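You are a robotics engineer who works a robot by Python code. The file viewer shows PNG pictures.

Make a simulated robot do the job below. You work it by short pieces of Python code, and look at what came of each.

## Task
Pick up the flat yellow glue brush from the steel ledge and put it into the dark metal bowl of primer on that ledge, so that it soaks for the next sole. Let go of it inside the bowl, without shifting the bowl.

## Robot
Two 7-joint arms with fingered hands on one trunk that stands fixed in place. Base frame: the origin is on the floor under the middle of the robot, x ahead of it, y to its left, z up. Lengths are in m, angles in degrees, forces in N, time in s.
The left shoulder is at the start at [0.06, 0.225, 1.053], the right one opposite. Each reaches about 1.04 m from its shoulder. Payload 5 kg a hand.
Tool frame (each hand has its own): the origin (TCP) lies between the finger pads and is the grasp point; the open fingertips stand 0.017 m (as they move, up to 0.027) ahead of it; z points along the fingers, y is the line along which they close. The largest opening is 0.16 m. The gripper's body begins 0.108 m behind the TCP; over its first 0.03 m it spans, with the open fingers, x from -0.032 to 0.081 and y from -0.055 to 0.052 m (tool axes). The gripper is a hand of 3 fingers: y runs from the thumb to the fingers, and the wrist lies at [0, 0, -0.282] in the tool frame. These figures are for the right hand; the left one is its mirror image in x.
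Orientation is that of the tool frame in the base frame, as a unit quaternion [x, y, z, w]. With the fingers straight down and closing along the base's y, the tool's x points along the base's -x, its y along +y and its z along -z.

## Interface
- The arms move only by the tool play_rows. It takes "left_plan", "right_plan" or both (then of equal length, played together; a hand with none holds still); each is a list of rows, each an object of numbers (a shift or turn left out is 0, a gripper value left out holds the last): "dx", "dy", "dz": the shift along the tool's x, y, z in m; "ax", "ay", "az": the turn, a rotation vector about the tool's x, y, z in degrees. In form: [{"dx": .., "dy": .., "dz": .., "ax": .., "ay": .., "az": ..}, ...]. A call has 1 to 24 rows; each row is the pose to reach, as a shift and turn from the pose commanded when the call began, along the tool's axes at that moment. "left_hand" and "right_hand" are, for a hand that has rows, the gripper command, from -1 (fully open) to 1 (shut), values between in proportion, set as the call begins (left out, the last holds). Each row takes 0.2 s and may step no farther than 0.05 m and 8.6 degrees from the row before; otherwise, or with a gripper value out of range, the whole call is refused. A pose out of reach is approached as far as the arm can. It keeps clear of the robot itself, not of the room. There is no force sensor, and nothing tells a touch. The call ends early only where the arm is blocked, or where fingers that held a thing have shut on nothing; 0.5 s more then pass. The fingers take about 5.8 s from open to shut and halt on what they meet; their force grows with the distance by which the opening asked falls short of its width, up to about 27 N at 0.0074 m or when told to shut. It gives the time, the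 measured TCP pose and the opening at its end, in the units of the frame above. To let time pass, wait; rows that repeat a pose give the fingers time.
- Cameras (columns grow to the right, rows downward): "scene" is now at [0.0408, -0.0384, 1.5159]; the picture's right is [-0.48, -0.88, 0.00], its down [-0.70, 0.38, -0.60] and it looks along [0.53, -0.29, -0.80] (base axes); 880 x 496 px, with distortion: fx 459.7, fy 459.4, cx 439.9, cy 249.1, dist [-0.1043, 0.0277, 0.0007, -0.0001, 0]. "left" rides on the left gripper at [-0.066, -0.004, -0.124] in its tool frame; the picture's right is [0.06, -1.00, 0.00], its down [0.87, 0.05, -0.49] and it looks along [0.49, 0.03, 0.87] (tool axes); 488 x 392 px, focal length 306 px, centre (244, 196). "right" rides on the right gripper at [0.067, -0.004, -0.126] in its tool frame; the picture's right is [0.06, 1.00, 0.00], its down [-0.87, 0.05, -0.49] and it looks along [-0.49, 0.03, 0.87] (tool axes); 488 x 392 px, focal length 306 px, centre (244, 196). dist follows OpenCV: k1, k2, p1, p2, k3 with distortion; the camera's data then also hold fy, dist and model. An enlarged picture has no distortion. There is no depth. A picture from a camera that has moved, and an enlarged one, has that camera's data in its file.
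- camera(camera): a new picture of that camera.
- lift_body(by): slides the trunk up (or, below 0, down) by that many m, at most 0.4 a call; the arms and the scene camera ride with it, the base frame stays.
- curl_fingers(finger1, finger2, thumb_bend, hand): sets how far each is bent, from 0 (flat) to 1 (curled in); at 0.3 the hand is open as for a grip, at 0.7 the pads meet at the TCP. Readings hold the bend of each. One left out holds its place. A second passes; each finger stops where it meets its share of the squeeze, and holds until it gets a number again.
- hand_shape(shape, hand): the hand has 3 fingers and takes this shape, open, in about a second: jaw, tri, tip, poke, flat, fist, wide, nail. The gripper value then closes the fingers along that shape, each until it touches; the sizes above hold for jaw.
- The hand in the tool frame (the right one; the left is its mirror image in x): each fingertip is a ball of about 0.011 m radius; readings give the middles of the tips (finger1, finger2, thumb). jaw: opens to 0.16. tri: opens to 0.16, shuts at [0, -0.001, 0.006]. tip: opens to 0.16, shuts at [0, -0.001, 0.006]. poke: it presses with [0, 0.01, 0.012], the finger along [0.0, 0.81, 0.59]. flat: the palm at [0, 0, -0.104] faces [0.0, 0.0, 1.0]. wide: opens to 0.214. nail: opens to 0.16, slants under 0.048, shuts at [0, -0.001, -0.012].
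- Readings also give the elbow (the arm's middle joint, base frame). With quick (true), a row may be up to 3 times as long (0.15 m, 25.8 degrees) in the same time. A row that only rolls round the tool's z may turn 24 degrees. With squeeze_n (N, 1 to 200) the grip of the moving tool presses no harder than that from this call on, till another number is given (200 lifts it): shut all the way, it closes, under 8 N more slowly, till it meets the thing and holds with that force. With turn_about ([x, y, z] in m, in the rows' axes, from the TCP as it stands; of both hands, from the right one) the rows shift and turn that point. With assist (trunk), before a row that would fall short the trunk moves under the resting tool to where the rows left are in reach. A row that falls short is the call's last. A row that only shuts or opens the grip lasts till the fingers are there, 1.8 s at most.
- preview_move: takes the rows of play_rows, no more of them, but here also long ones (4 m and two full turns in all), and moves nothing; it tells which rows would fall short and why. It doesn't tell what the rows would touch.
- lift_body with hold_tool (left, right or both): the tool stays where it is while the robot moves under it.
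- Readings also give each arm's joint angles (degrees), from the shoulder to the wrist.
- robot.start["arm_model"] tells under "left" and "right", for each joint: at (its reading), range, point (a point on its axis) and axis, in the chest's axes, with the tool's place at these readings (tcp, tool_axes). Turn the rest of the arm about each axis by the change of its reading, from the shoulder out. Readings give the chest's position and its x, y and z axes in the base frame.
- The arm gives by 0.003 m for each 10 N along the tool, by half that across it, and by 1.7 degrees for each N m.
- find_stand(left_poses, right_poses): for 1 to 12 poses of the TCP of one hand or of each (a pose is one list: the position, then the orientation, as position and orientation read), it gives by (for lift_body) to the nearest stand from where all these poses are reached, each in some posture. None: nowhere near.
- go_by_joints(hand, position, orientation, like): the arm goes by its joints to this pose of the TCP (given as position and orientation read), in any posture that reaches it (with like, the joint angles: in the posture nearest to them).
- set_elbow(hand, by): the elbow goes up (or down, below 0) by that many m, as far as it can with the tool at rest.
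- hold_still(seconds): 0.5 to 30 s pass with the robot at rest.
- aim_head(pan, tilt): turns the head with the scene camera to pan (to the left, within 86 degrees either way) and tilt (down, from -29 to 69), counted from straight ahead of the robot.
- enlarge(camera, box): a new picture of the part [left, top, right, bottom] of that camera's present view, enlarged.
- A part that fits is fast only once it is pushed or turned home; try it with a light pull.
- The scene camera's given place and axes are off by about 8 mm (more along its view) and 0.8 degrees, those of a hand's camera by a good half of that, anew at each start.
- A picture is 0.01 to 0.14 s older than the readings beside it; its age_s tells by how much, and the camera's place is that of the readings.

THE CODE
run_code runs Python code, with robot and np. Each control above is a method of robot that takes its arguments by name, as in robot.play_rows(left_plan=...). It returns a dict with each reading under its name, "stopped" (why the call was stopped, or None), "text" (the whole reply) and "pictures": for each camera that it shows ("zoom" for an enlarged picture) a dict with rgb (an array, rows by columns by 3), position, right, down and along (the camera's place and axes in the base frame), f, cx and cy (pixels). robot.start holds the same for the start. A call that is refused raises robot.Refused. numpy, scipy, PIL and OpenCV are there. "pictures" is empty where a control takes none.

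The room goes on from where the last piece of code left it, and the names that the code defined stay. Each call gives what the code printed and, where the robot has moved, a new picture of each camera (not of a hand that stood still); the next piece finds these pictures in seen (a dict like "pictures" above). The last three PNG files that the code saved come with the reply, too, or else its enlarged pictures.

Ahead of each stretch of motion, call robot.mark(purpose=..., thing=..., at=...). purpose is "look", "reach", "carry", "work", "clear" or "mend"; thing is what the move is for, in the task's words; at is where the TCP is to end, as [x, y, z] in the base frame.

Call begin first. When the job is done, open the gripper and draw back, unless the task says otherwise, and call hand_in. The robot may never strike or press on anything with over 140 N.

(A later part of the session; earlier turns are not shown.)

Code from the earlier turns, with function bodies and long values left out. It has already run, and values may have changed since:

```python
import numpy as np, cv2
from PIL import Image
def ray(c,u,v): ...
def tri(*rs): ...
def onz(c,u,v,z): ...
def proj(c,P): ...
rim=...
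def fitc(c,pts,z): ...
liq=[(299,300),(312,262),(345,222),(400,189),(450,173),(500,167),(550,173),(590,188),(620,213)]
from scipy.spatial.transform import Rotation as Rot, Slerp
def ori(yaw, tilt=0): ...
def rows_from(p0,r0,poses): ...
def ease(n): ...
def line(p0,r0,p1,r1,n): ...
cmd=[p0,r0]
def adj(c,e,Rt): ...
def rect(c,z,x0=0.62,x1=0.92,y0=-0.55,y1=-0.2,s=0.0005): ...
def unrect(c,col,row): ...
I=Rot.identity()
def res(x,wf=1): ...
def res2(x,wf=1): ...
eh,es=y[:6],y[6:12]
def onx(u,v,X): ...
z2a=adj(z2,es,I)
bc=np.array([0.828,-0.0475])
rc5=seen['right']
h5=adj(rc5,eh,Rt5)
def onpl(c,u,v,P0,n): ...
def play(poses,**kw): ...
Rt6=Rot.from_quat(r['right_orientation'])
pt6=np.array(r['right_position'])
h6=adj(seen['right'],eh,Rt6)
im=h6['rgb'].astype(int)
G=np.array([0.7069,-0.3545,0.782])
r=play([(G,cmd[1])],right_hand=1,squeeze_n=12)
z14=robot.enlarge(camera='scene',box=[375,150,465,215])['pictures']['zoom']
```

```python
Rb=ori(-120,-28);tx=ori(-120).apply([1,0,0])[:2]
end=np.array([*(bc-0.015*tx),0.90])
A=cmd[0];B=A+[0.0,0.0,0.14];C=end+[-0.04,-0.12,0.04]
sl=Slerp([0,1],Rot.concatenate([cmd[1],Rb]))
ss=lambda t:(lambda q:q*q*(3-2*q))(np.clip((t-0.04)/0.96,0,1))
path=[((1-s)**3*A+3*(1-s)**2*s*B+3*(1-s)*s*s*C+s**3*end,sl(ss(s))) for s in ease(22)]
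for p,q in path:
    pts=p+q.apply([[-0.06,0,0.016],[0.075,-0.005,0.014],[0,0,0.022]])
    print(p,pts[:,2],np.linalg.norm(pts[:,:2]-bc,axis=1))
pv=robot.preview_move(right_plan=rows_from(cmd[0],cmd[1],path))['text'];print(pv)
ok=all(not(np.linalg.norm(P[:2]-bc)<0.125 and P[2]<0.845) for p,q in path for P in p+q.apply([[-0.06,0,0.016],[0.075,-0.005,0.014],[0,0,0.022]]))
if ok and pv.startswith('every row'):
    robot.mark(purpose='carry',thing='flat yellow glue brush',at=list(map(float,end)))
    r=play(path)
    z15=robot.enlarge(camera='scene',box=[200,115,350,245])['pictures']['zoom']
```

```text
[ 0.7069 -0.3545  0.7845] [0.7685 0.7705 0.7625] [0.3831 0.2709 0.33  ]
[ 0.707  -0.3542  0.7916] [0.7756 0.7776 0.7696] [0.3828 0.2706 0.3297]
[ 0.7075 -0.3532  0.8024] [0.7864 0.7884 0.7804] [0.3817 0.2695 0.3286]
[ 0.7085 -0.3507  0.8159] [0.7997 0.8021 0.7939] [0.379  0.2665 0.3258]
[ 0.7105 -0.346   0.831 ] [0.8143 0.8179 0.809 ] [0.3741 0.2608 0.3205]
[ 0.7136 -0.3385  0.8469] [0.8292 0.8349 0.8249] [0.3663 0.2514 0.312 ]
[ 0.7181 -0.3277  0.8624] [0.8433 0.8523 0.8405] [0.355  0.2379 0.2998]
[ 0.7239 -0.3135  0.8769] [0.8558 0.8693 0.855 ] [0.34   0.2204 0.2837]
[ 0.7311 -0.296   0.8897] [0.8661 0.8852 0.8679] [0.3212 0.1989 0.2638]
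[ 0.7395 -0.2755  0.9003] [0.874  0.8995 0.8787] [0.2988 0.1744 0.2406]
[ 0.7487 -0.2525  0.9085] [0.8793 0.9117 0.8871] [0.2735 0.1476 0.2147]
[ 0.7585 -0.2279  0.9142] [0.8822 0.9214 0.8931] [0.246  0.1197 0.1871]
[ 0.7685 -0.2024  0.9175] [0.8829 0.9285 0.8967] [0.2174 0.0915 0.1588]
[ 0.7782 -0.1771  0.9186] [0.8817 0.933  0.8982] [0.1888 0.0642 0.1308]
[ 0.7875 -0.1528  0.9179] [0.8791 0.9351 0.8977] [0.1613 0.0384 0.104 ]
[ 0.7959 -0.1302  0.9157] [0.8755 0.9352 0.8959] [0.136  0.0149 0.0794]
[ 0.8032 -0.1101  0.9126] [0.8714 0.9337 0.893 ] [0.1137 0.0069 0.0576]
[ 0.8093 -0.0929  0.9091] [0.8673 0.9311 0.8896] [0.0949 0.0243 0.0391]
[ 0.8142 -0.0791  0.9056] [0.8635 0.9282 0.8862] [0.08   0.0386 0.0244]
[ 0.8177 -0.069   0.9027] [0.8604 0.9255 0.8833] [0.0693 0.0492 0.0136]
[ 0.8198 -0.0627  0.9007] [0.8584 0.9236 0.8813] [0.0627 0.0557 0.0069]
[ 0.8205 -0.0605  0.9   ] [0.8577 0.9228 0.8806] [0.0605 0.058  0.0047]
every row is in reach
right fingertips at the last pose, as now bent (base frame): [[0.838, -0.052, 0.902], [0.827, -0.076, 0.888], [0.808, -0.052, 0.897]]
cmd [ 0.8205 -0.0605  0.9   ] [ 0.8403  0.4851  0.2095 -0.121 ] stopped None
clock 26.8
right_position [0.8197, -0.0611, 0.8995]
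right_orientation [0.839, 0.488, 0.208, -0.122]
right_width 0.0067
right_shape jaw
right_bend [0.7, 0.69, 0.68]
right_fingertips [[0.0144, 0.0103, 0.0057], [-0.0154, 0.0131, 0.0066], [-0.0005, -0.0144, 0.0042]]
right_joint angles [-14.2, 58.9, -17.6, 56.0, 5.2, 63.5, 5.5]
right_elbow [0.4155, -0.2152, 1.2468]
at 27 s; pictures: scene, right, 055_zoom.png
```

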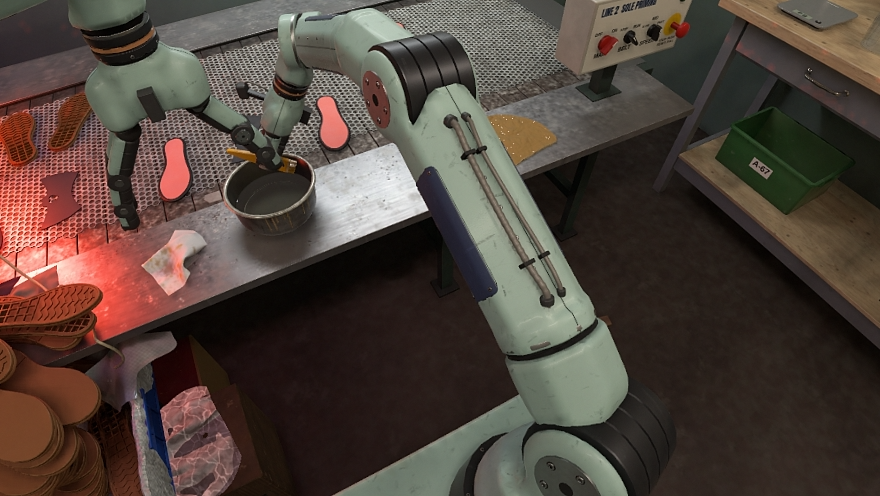

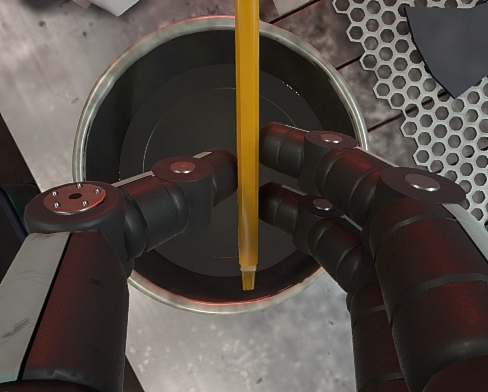

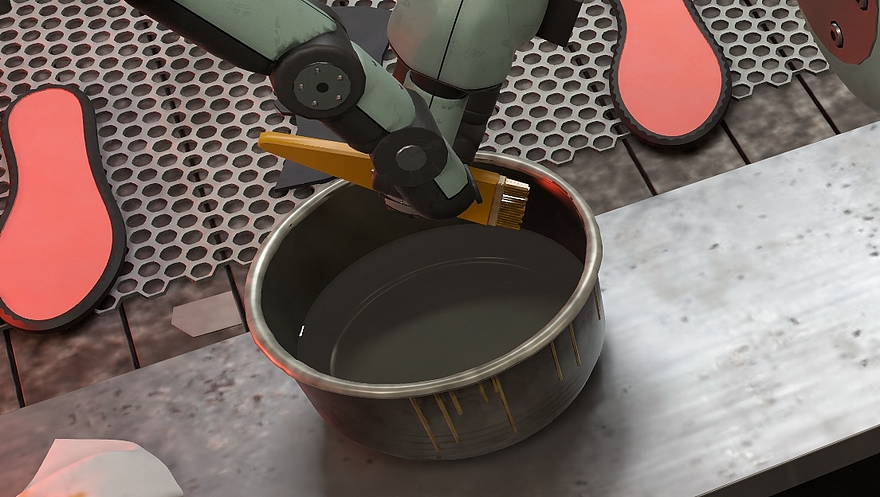

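```python
Rt7=Rot.from_quat(r['right_orientation']);pt7=np.array(r['right_position']);h7=adj(seen['right'],eh,Rt7);s15=adj(z15,es,I)
rimh=[(73,160),(82,112),(110,65),(150,33),(190,18),(220,15),(280,27),(320,52),(352,92),(368,135),(160,300),(222,314),(270,306),(305,287)]
for z in (0.82,0.825,0.83,0.835): print(z,*fitc(h7,rimh,z),*fitc(z2a,rim,z))
liqh=[(119,165),(130,115),(160,80),(215,63),(285,85),(315,115),(215,277),(170,262)]
for z in (0.775,0.78,0.785): print('liq',z,*fitc(h7,liqh,z),*fitc(z2a,liq,z))
flh=[(143,168),(155,127),(180,100),(225,88),(270,100),(295,120),(220,257)]
fls=[(336,335),(345,295),(380,252),(430,222),(480,209),(530,207),(580,221)]
for z in (0.76,0.763,0.766): print('floor',z,*fitc(h7,flh,z),*fitc(z2a,fls,z))
ny=Rt7.apply([0.07,1,0]);P0=pt7+Rt7.apply([0,-0.0015,0.006])
for p in [(529,186),(521,229),(259,141)]:
    P=onpl(s15,*p,P0,ny);print(p,P,P-pt7,Rt7.inv().apply(P-pt7))
print(tri(ray(h7,248.5,290),ray(s15,529,186)))
```

```text
0.82 [ 0.8115 -0.0418  0.1082] 0.00027418135040380506 [ 0.8392 -0.048   0.1011] 0.0009037124937367556
0.825 [ 0.8116 -0.0421  0.1058] 0.0002680358417565573 [ 0.8335 -0.0479  0.1004] 0.0008972439598244141
0.83 [ 0.8116 -0.0425  0.1034] 0.0002618903331093052 [ 0.8278 -0.0478  0.0996] 0.0008907754259120126
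0.835 [ 0.8117 -0.0429  0.101 ] 0.0002557448244620501 [ 0.8221 -0.0478  0.0989] 0.0008843068919996299
liq 0.775 [ 0.8096 -0.0417  0.0932] 0.0012970564572226885 [ 0.8357 -0.0463  0.0877] 0.0005020750872583862
liq 0.78 [ 0.8097 -0.042   0.0914] 0.0012728643748589046 [ 0.8304 -0.0463  0.0871] 0.0004986988622779807
liq 0.785 [ 0.8098 -0.0423  0.0897] 0.0012486722924950904 [ 0.825  -0.0462  0.0865] 0.0004953226372975368
floor 0.76 [ 0.8117 -0.0443  0.0784] 0.0006716717931990196 [ 0.8309 -0.0479  0.0756] 0.00024358335363656295
floor 0.763 [ 0.8117 -0.0444  0.0775] 0.0006645534733934122 [ 0.8278 -0.0479  0.0753] 0.00024261999616362765
floor 0.766 [ 0.8118 -0.0446  0.0767] 0.0006574351535878485 [ 0.8247 -0.0479  0.075 ] 0.0002416566386905914
(529, 186) [ 0.7927 -0.1136  0.8907] [-0.027  -0.0525 -0.0088] [-0.0563  0.0024 -0.0198]
(521, 229) [ 0.7991 -0.1026  0.8584] [-0.0206 -0.0415 -0.0411] [-0.0601  0.0027  0.0147]
(259, 141) [0.8493 0.0048 0.9278] [0.0296 0.0659 0.0283] [ 0.0768 -0.0069  0.0086]
(array([ 0.7957, -0.1118,  0.8872]), [0.002222433818082633, 0.002222433818082634])
at 27 s; pictures: none, as the robot has not moved
```

```python
for p in [(2,122),(35,180),(272,22),(365,125)]: print(p,onz(h7,*p,0.7586))
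for p in [(0,409),(245,334),(600,216),(878,121),(750,490),(878,425)]: print('s',p,onz(s15,*p,0.7586))
rim5=[(280,345),(285,328),(305,310),(330,299),(360,292),(285,362),(300,375),(330,385)]
for z in (0.83,0.835,0.84,0.845): 
    print(z,[round(float(np.linalg.norm(onz(h5,*p,z)[:2]-[0.8125,-0.044])),4) for p in rim5])
za=robot.enlarge(camera='right',box=[60,5,380,325])['pictures']['zoom']
zb_=robot.enlarge(camera='scene',box=[215,160,325,245])['pictures']['zoom']
g_=lambda im,s:(255*(cv2.resize(im,None,fx=s,fy=s,interpolation=cv2.INTER_CUBIC)/255.)**0.5).astype('uint8')
Image.fromarray(g_(za['rgb'],2.5)).save('g.png');Image.fromarray(g_(zb_['rgb'],1.5)).save('h.png')
im=g_(rc5['rgb'],4)
for z,rr,col in ((0.84,0.098,(255,0,0)),(0.7586,0.075,(0,255,0)),(0.773,0.085,(0,0,255))):
    for a in np.arange(0,360,6):
        q=proj(h5,[0.8125+rr*np.cos(np.radians(a)),-0.044+rr*np.sin(np.radians(a)),z])*4;cv2.circle(im,(int(q[0]),int(q[1])),2,col,-1)
Image.fromarray(im[850:,950:1750]).save('i.png')
```

```text
(2, 122) [0.6487 0.088  0.7586]
(35, 180) [0.6508 0.0283 0.7586]
(272, 22) [0.9097 0.0615 0.7586]
(365, 125) [ 0.9464 -0.0609  0.7586]
s (0, 409) [0.9123 0.2051 0.7586]
s (245, 334) [0.9048 0.0645 0.7586]
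s (600, 216) [ 0.9012 -0.1611  0.7586]
s (878, 121) [ 0.9006 -0.3589  0.7586]
s (750, 490) [ 0.6447 -0.1618  0.7586]
s (878, 425) [ 0.654  -0.2459  0.7586]
0.83 [0.1001, 0.0931, 0.0872, 0.0831, 0.0804, 0.1134, 0.1283, 0.1444]
0.835 [0.0986, 0.0956, 0.093, 0.0905, 0.0882, 0.1074, 0.1185, 0.1315]
0.84 [0.0982, 0.0988, 0.0992, 0.0979, 0.0961, 0.1024, 0.1095, 0.1188]
0.845 [0.0989, 0.1028, 0.1056, 0.1055, 0.104, 0.0984, 0.1012, 0.1064]
at 27 s; pictures: g.png, h.png, i.png
```

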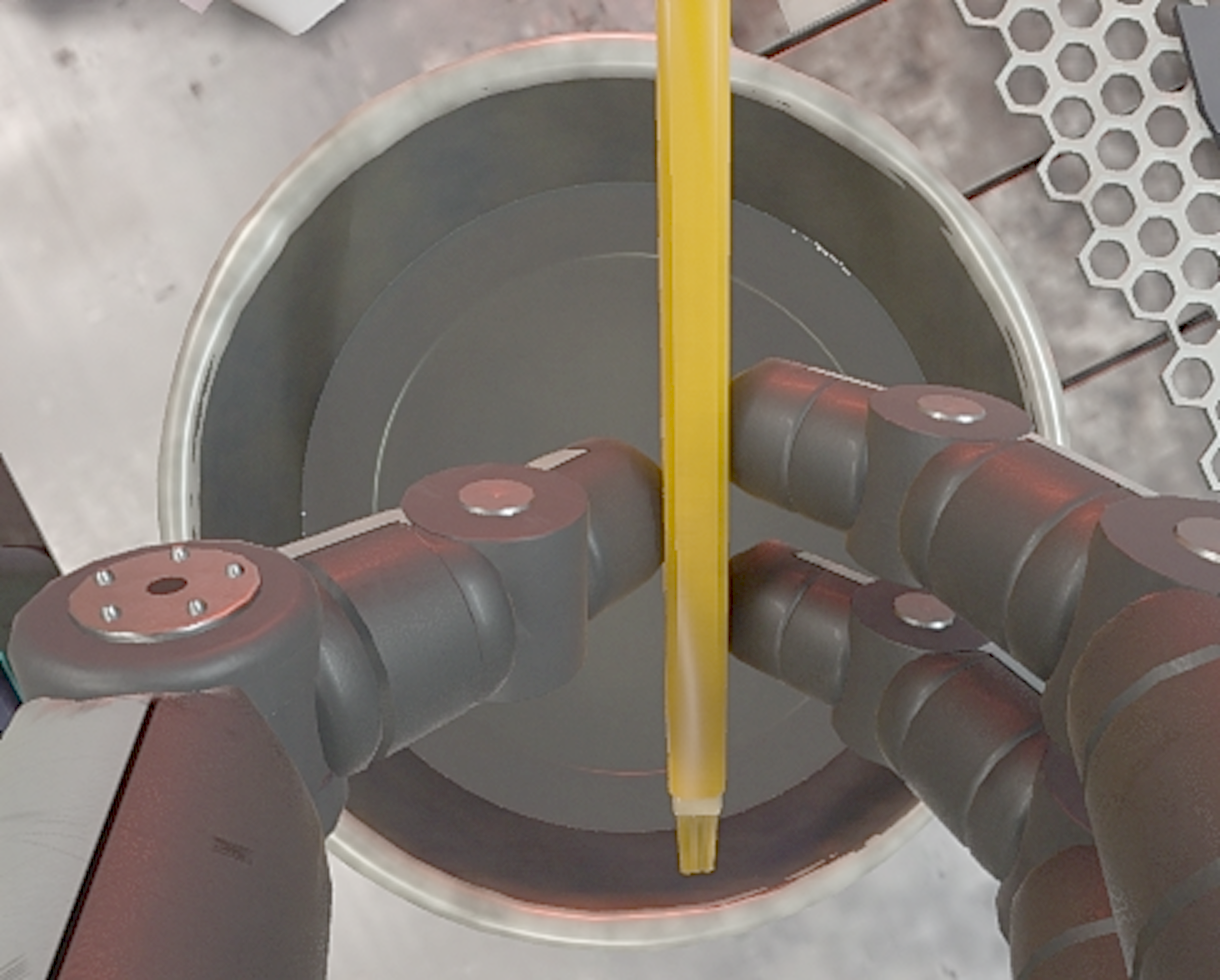

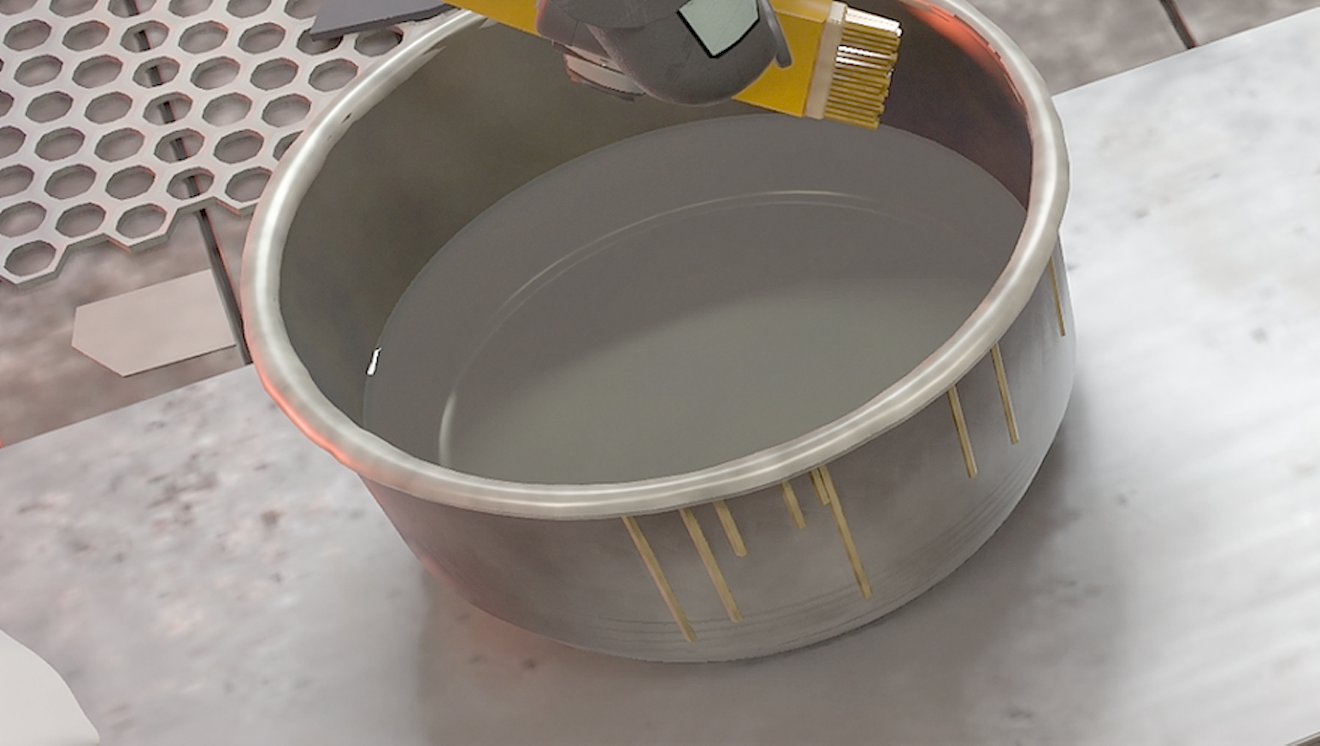

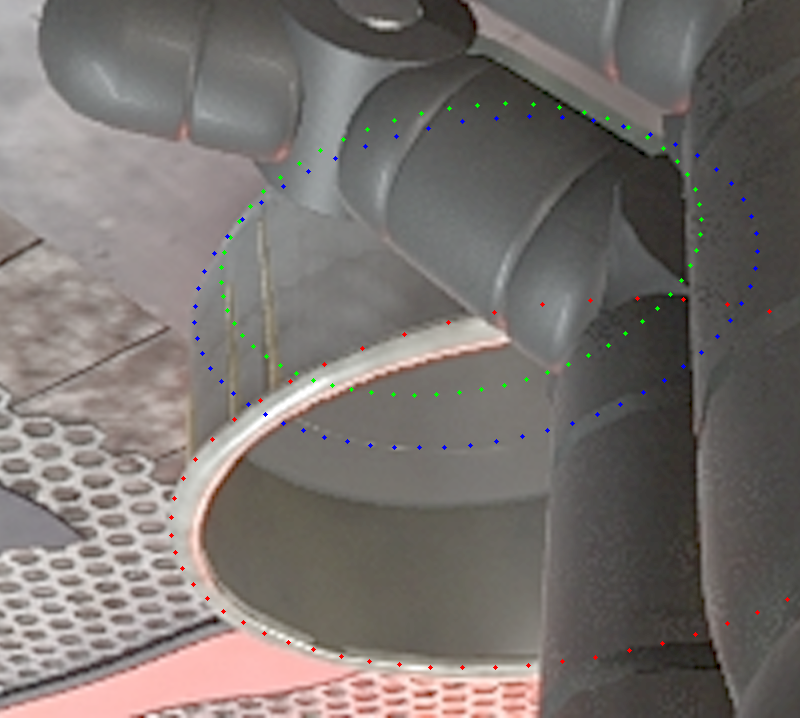

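```python
bc=np.array([0.8125,-0.044])
lq5=[((950+a)/4,(850+b)/4) for a,b in [(450,505),(300,484),(245,458),(540,495),(380,502)]]
for z in (0.795,0.798,0.801,0.804): print(z,[round(float(np.linalg.norm(onz(h5,*p,z)[:2]-bc)),4) for p in lq5],fitc(h7,liqh,z)[0],fitc(z2a,liq,z)[0])
Rg=Rot.from_quat([0.651,0.759,0.003,0.001]);pg=np.array([0.7077,-0.3548,0.7806])
def tray(c,u,v,p0,R):
    p,d=ray(c,u,v);return R.inv().apply(p-p0),R.inv().apply(d)
s14=adj(z14,es,I);J={}
for n,a,b in [('thumb mid',(75,197),(524,275)),('thumb dist',(182,166),(481,299)),('f1 mid',(424,181),(287,95)),('f1 dist',(330,138),(329,221))]:
    J[n],e=tri(tray(h7,*a,pt7,Rt7),tray(s14,*b,pg,Rg));print(n,J[n],e)
def cyl(c,rad,x0,x1):
    a=np.radians(np.arange(0,360,20))
    return np.array([[X,c[1]+rad*np.cos(t),c[2]+rad*np.sin(t)] for X in (x0,x1) for t in a])
def handpts(op):
    o=[]
    for s in np.linspace(0,1,5):
        o.append(cyl(J['thumb mid']*s+J['thumb dist']*(1-s)-[0,op,0],0.013+0.004*s,-0.017,0.017))
        o.append(cyl(J['f1 mid']*s+J['f1 dist']*(1-s)+[0,op,0],0.012+0.003*s,-0.029,0.029))
    return np.vstack(o)
for t in (28,24,20):
  for off in (0.014,0.008):
    for z in (0.824,0.815):
        T=np.array([*(bc-off*tx),z]);Q=T+ori(-120,-t).apply(handpts(0.009))
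        rr=np.linalg.norm(Q[:,:2]-bc,axis=1);cl=np.hypot(0.094-rr,np.maximum(Q[:,2]-0.841,0))-0.004
        print(t,off,z,round(cl.min(),4),Q[cl.argmin()])
```

```text
0.795 [0.0825, 0.0834, 0.0851, 0.0826, 0.0826] [ 0.8099 -0.043   0.0862] [ 0.8143 -0.0461  0.0854]
0.798 [0.0765, 0.0795, 0.0826, 0.0764, 0.0773] [ 0.81   -0.0432  0.0852] [ 0.8111 -0.0461  0.085 ]
0.801 [0.0705, 0.0758, 0.0804, 0.0701, 0.0721] [ 0.81   -0.0434  0.0841] [ 0.8079 -0.0461  0.0847]
0.804 [0.0646, 0.0724, 0.0785, 0.0638, 0.0671] [ 0.8101 -0.0436  0.0831] [ 0.8047 -0.0461  0.0843]
thumb mid [ 0.0172 -0.0532 -0.051 ] [0.001813145396517771, 0.0018131453965177684]
thumb dist [ 0.0146 -0.028  -0.0196] [0.0018535244167601139, 0.0018535244167601083]
f1 mid [ 0.0326  0.0404 -0.0584] [0.0016410197507027743, 0.0016410197507027375]
f1 dist [ 0.0294  0.0273 -0.0171] [0.0011776343409588242, 0.00117763434095885]
28 0.014 0.824 0.0075 [ 0.7234 -0.0478  0.8514]
28 0.014 0.815 0.0011 [ 0.7234 -0.0478  0.8424]
28 0.008 0.824 0.0091 [ 0.7264 -0.0426  0.8514]
28 0.008 0.815 0.0033 [ 0.7227 -0.0432  0.847 ]
24 0.014 0.824 0.01 [ 0.7244 -0.0461  0.8537]
24 0.014 0.815 0.003 [ 0.7244 -0.0461  0.8447]
24 0.008 0.824 0.0115 [ 0.7274 -0.0409  0.8537]
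24 0.008 0.815 0.0056 [ 0.7274 -0.0409  0.8447]
20 0.014 0.824 0.0122 [ 0.7301 -0.0454  0.8523]
20 0.014 0.815 0.0051 [ 0.7255 -0.0442  0.8469]
20 0.008 0.824 0.0139 [ 0.7285 -0.039   0.8559]
20 0.008 0.815 0.0075 [ 0.7285 -0.039   0.8469]
at 27 s; pictures: none, as the robot has not moved
```

```python
ty=ori(-120).apply([0,1,0])[:2]
T=np.array([*(bc-0.010*tx+0.006*ty),0.819]);Rf=ori(-120,-25)
Q=T+Rf.apply(handpts(0.009));rr=np.linalg.norm(Q[:,:2]-bc,axis=1);cl=np.hypot(0.094-rr,np.maximum(Q[:,2]-0.841,0))-0.004;print(T,cl.min())
robot.mark(purpose='carry',thing='flat yellow glue brush',at=list(map(float,T)))
r=play(line(cmd[0],cmd[1],T,Rf,9))
z16=robot.enlarge(camera='scene',box=[200,115,350,245])['pictures']['zoom']
```

```text
[ 0.8127 -0.0557  0.819 ] 0.006027065341968703
cmd [ 0.8127 -0.0557  0.819 ] [ 0.8455  0.4881  0.1874 -0.1082] stopped None
clock 29.0
right_position [0.8121, -0.0557, 0.8192]
right_orientation [0.845, 0.489, 0.189, -0.107]
right_width 0.0067
right_shape jaw
right_bend [0.7, 0.69, 0.68]
right_fingertips [[0.0144, 0.0103, 0.0057], [-0.0154, 0.0131, 0.0066], [-0.0005, -0.0144, 0.0042]]
right_joint angles [-13.6, 63.6, -17.3, 59.3, 7.1, 55.2, 7.1]
right_elbow [0.4258, -0.201, 1.2176]
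at 29 s; pictures: scene, right, 060_zoom.png
```

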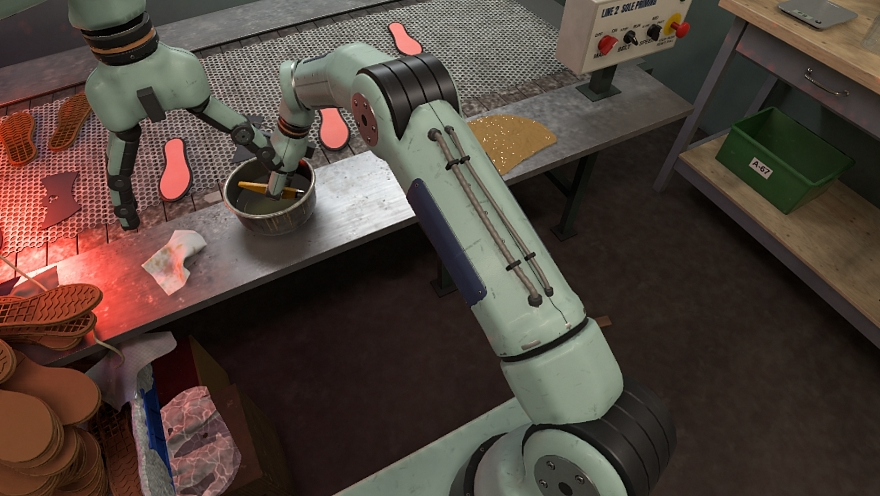

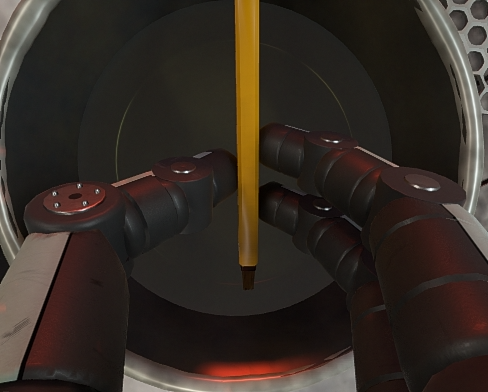

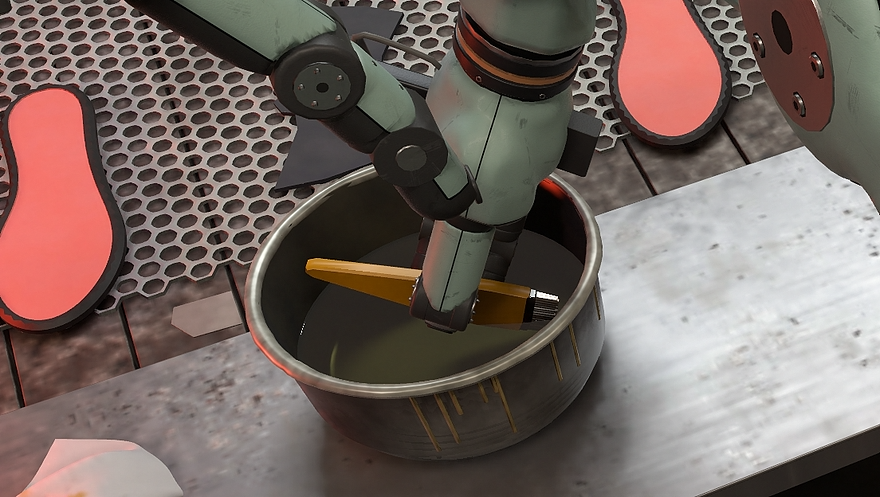

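```python
robot.mark(purpose='clear',thing='flat yellow glue brush',at=list(map(float,T)))
r=play([(T,Rf)],right_hand=0.66)
z16=robot.enlarge(camera='scene',box=[200,115,350,245])['pictures']['zoom']
```

```text
cmd [ 0.8127 -0.0557  0.819 ] [ 0.8455  0.4881  0.1874 -0.1082] stopped None
clock 30.3
right_position [0.8119, -0.0555, 0.8193]
right_orientation [0.845, 0.489, 0.189, -0.107]
right_width 0.0276
right_shape jaw
right_bend [0.63, 0.64, 0.63]
right_fingertips [[0.015, 0.0236, 0.0067], [-0.0153, 0.0239, 0.0055], [0.0002, -0.025, 0.0052]]
right_joint angles [-13.7, 63.6, -17.3, 59.3, 7.1, 55.2, 7.1]
right_elbow [0.4258, -0.201, 1.2176]
at 31 s; pictures: scene, right, 063_zoom.png
```

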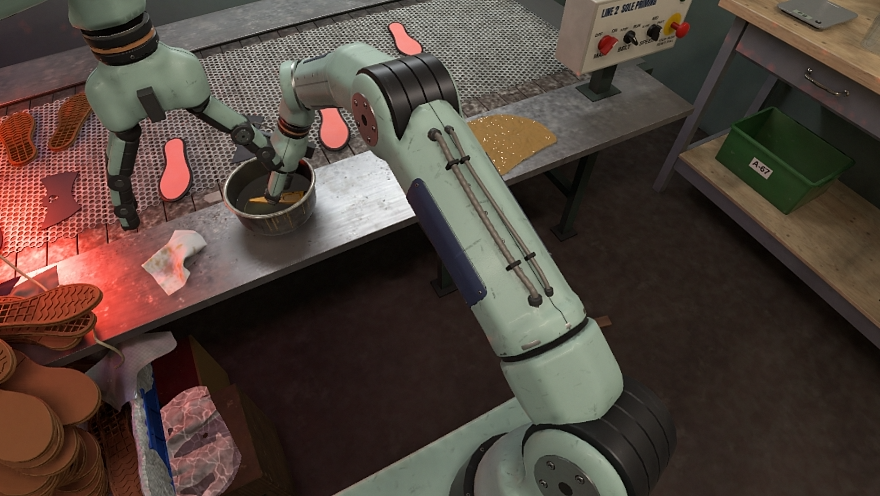

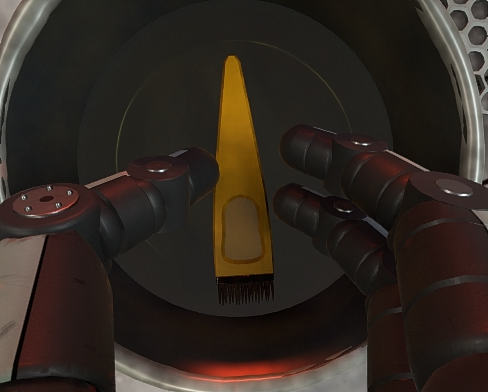

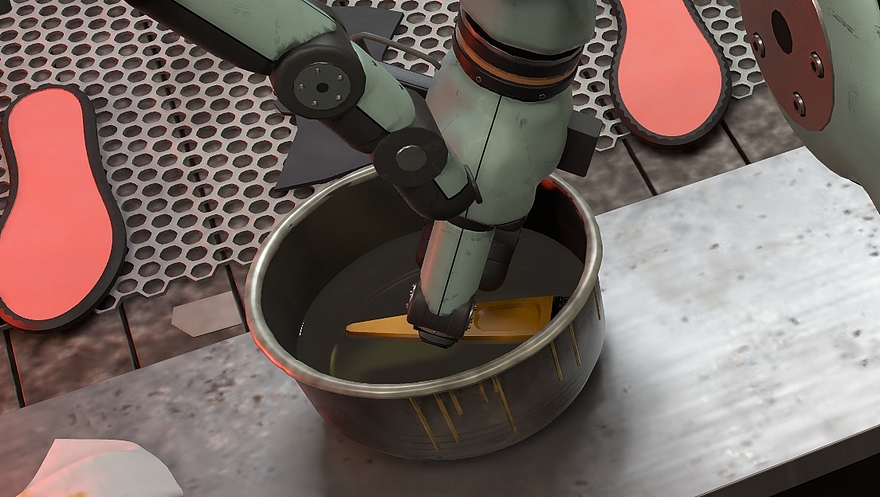

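```python
E=T+[-0.02,-0.07,0.17]
A=T;B=T+[0,0,0.13]
S_=[0.04,0.12,0.23,0.36,0.5,0.64,0.77,0.88,0.96,1.0]
path=[((1-s)**2*A+2*s*(1-s)*B+s*s*E,Rf) for s in S_]
pv=robot.preview_move(right_plan=rows_from(cmd[0],cmd[1],path))['text'];print(pv)
for i,(p,q) in enumerate(path[:5]):
    Q=p+q.apply(handpts(0.009+0.003*(i+2)));rr=np.linalg.norm(Q[:,:2]-bc,axis=1);print(p,(np.hypot(0.094-rr,np.maximum(Q[:,2]-0.841,0))-0.004).min())
if pv.startswith('every row'):
    robot.mark(purpose='clear',thing='dark metal bowl of primer',at=list(map(float,E)))
    r=play(path,right_hand=0.0)
    z17=robot.enlarge(camera='scene',box=[200,135,340,250])['pictures']['zoom']
```

```text
every row is in reach
right fingertips at the last pose, as now bent (base frame): [[0.821, -0.123, 0.989], [0.807, -0.147, 0.977], [0.771, -0.111, 0.985]]
[ 0.8127 -0.0558  0.8293] 0.007431183674499126
[ 0.8124 -0.0567  0.8489] 0.01546013702984015
[ 0.8116 -0.0594  0.874 ] 0.029077971389633025
[ 0.8101 -0.0647  0.9009] 0.05090055586167874
[ 0.8077 -0.0732  0.9265] 0.0743565358161046
cmd [ 0.7927 -0.1257  0.989 ] [ 0.8455  0.4881  0.1874 -0.1082] stopped None
clock 33.2
right_position [0.7916, -0.1252, 0.9878]
right_orientation [0.845, 0.489, 0.189, -0.107]
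right_width 0.0788
right_shape jaw
right_bend [0.5, 0.5, 0.5]
right_fingertips [[0.0149, 0.0501, 0.0056], [-0.015, 0.0501, 0.0055], [-0.0002, -0.052, 0.0052]]
right_joint angles [-14.7, 49.1, -20.3, 58.3, -1.9, 74.0, 2.9]
right_elbow [0.38, -0.2387, 1.298]
at 33 s; pictures: scene, right, 067_zoom.png
```

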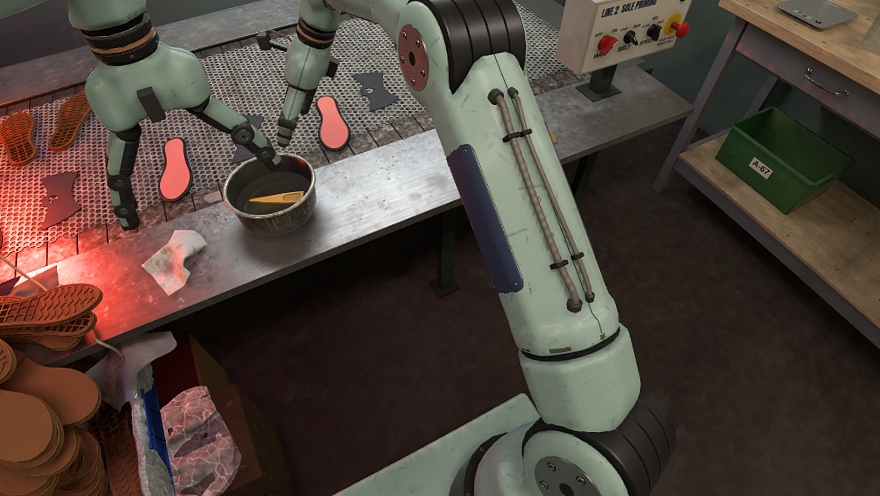

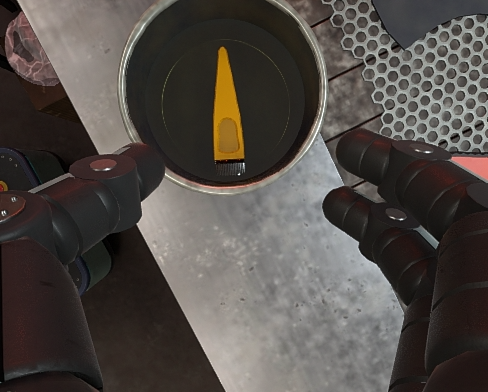

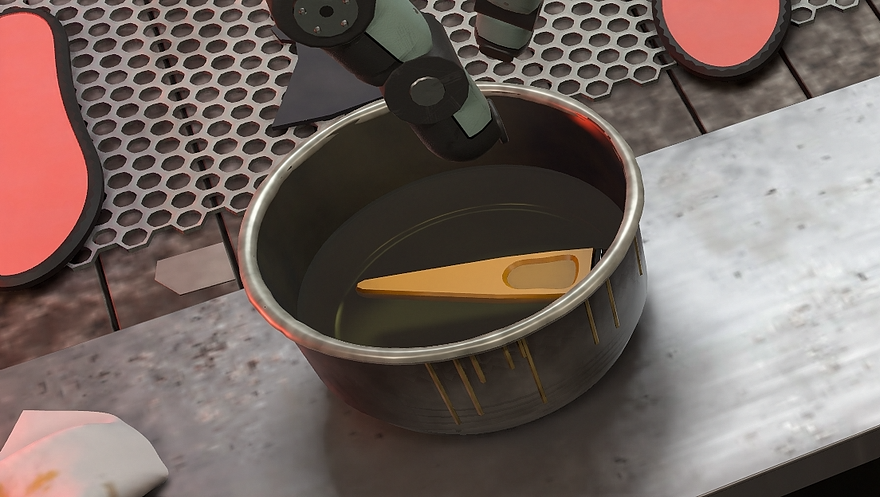

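Request:
hand_in()

```text
Handed in.
```

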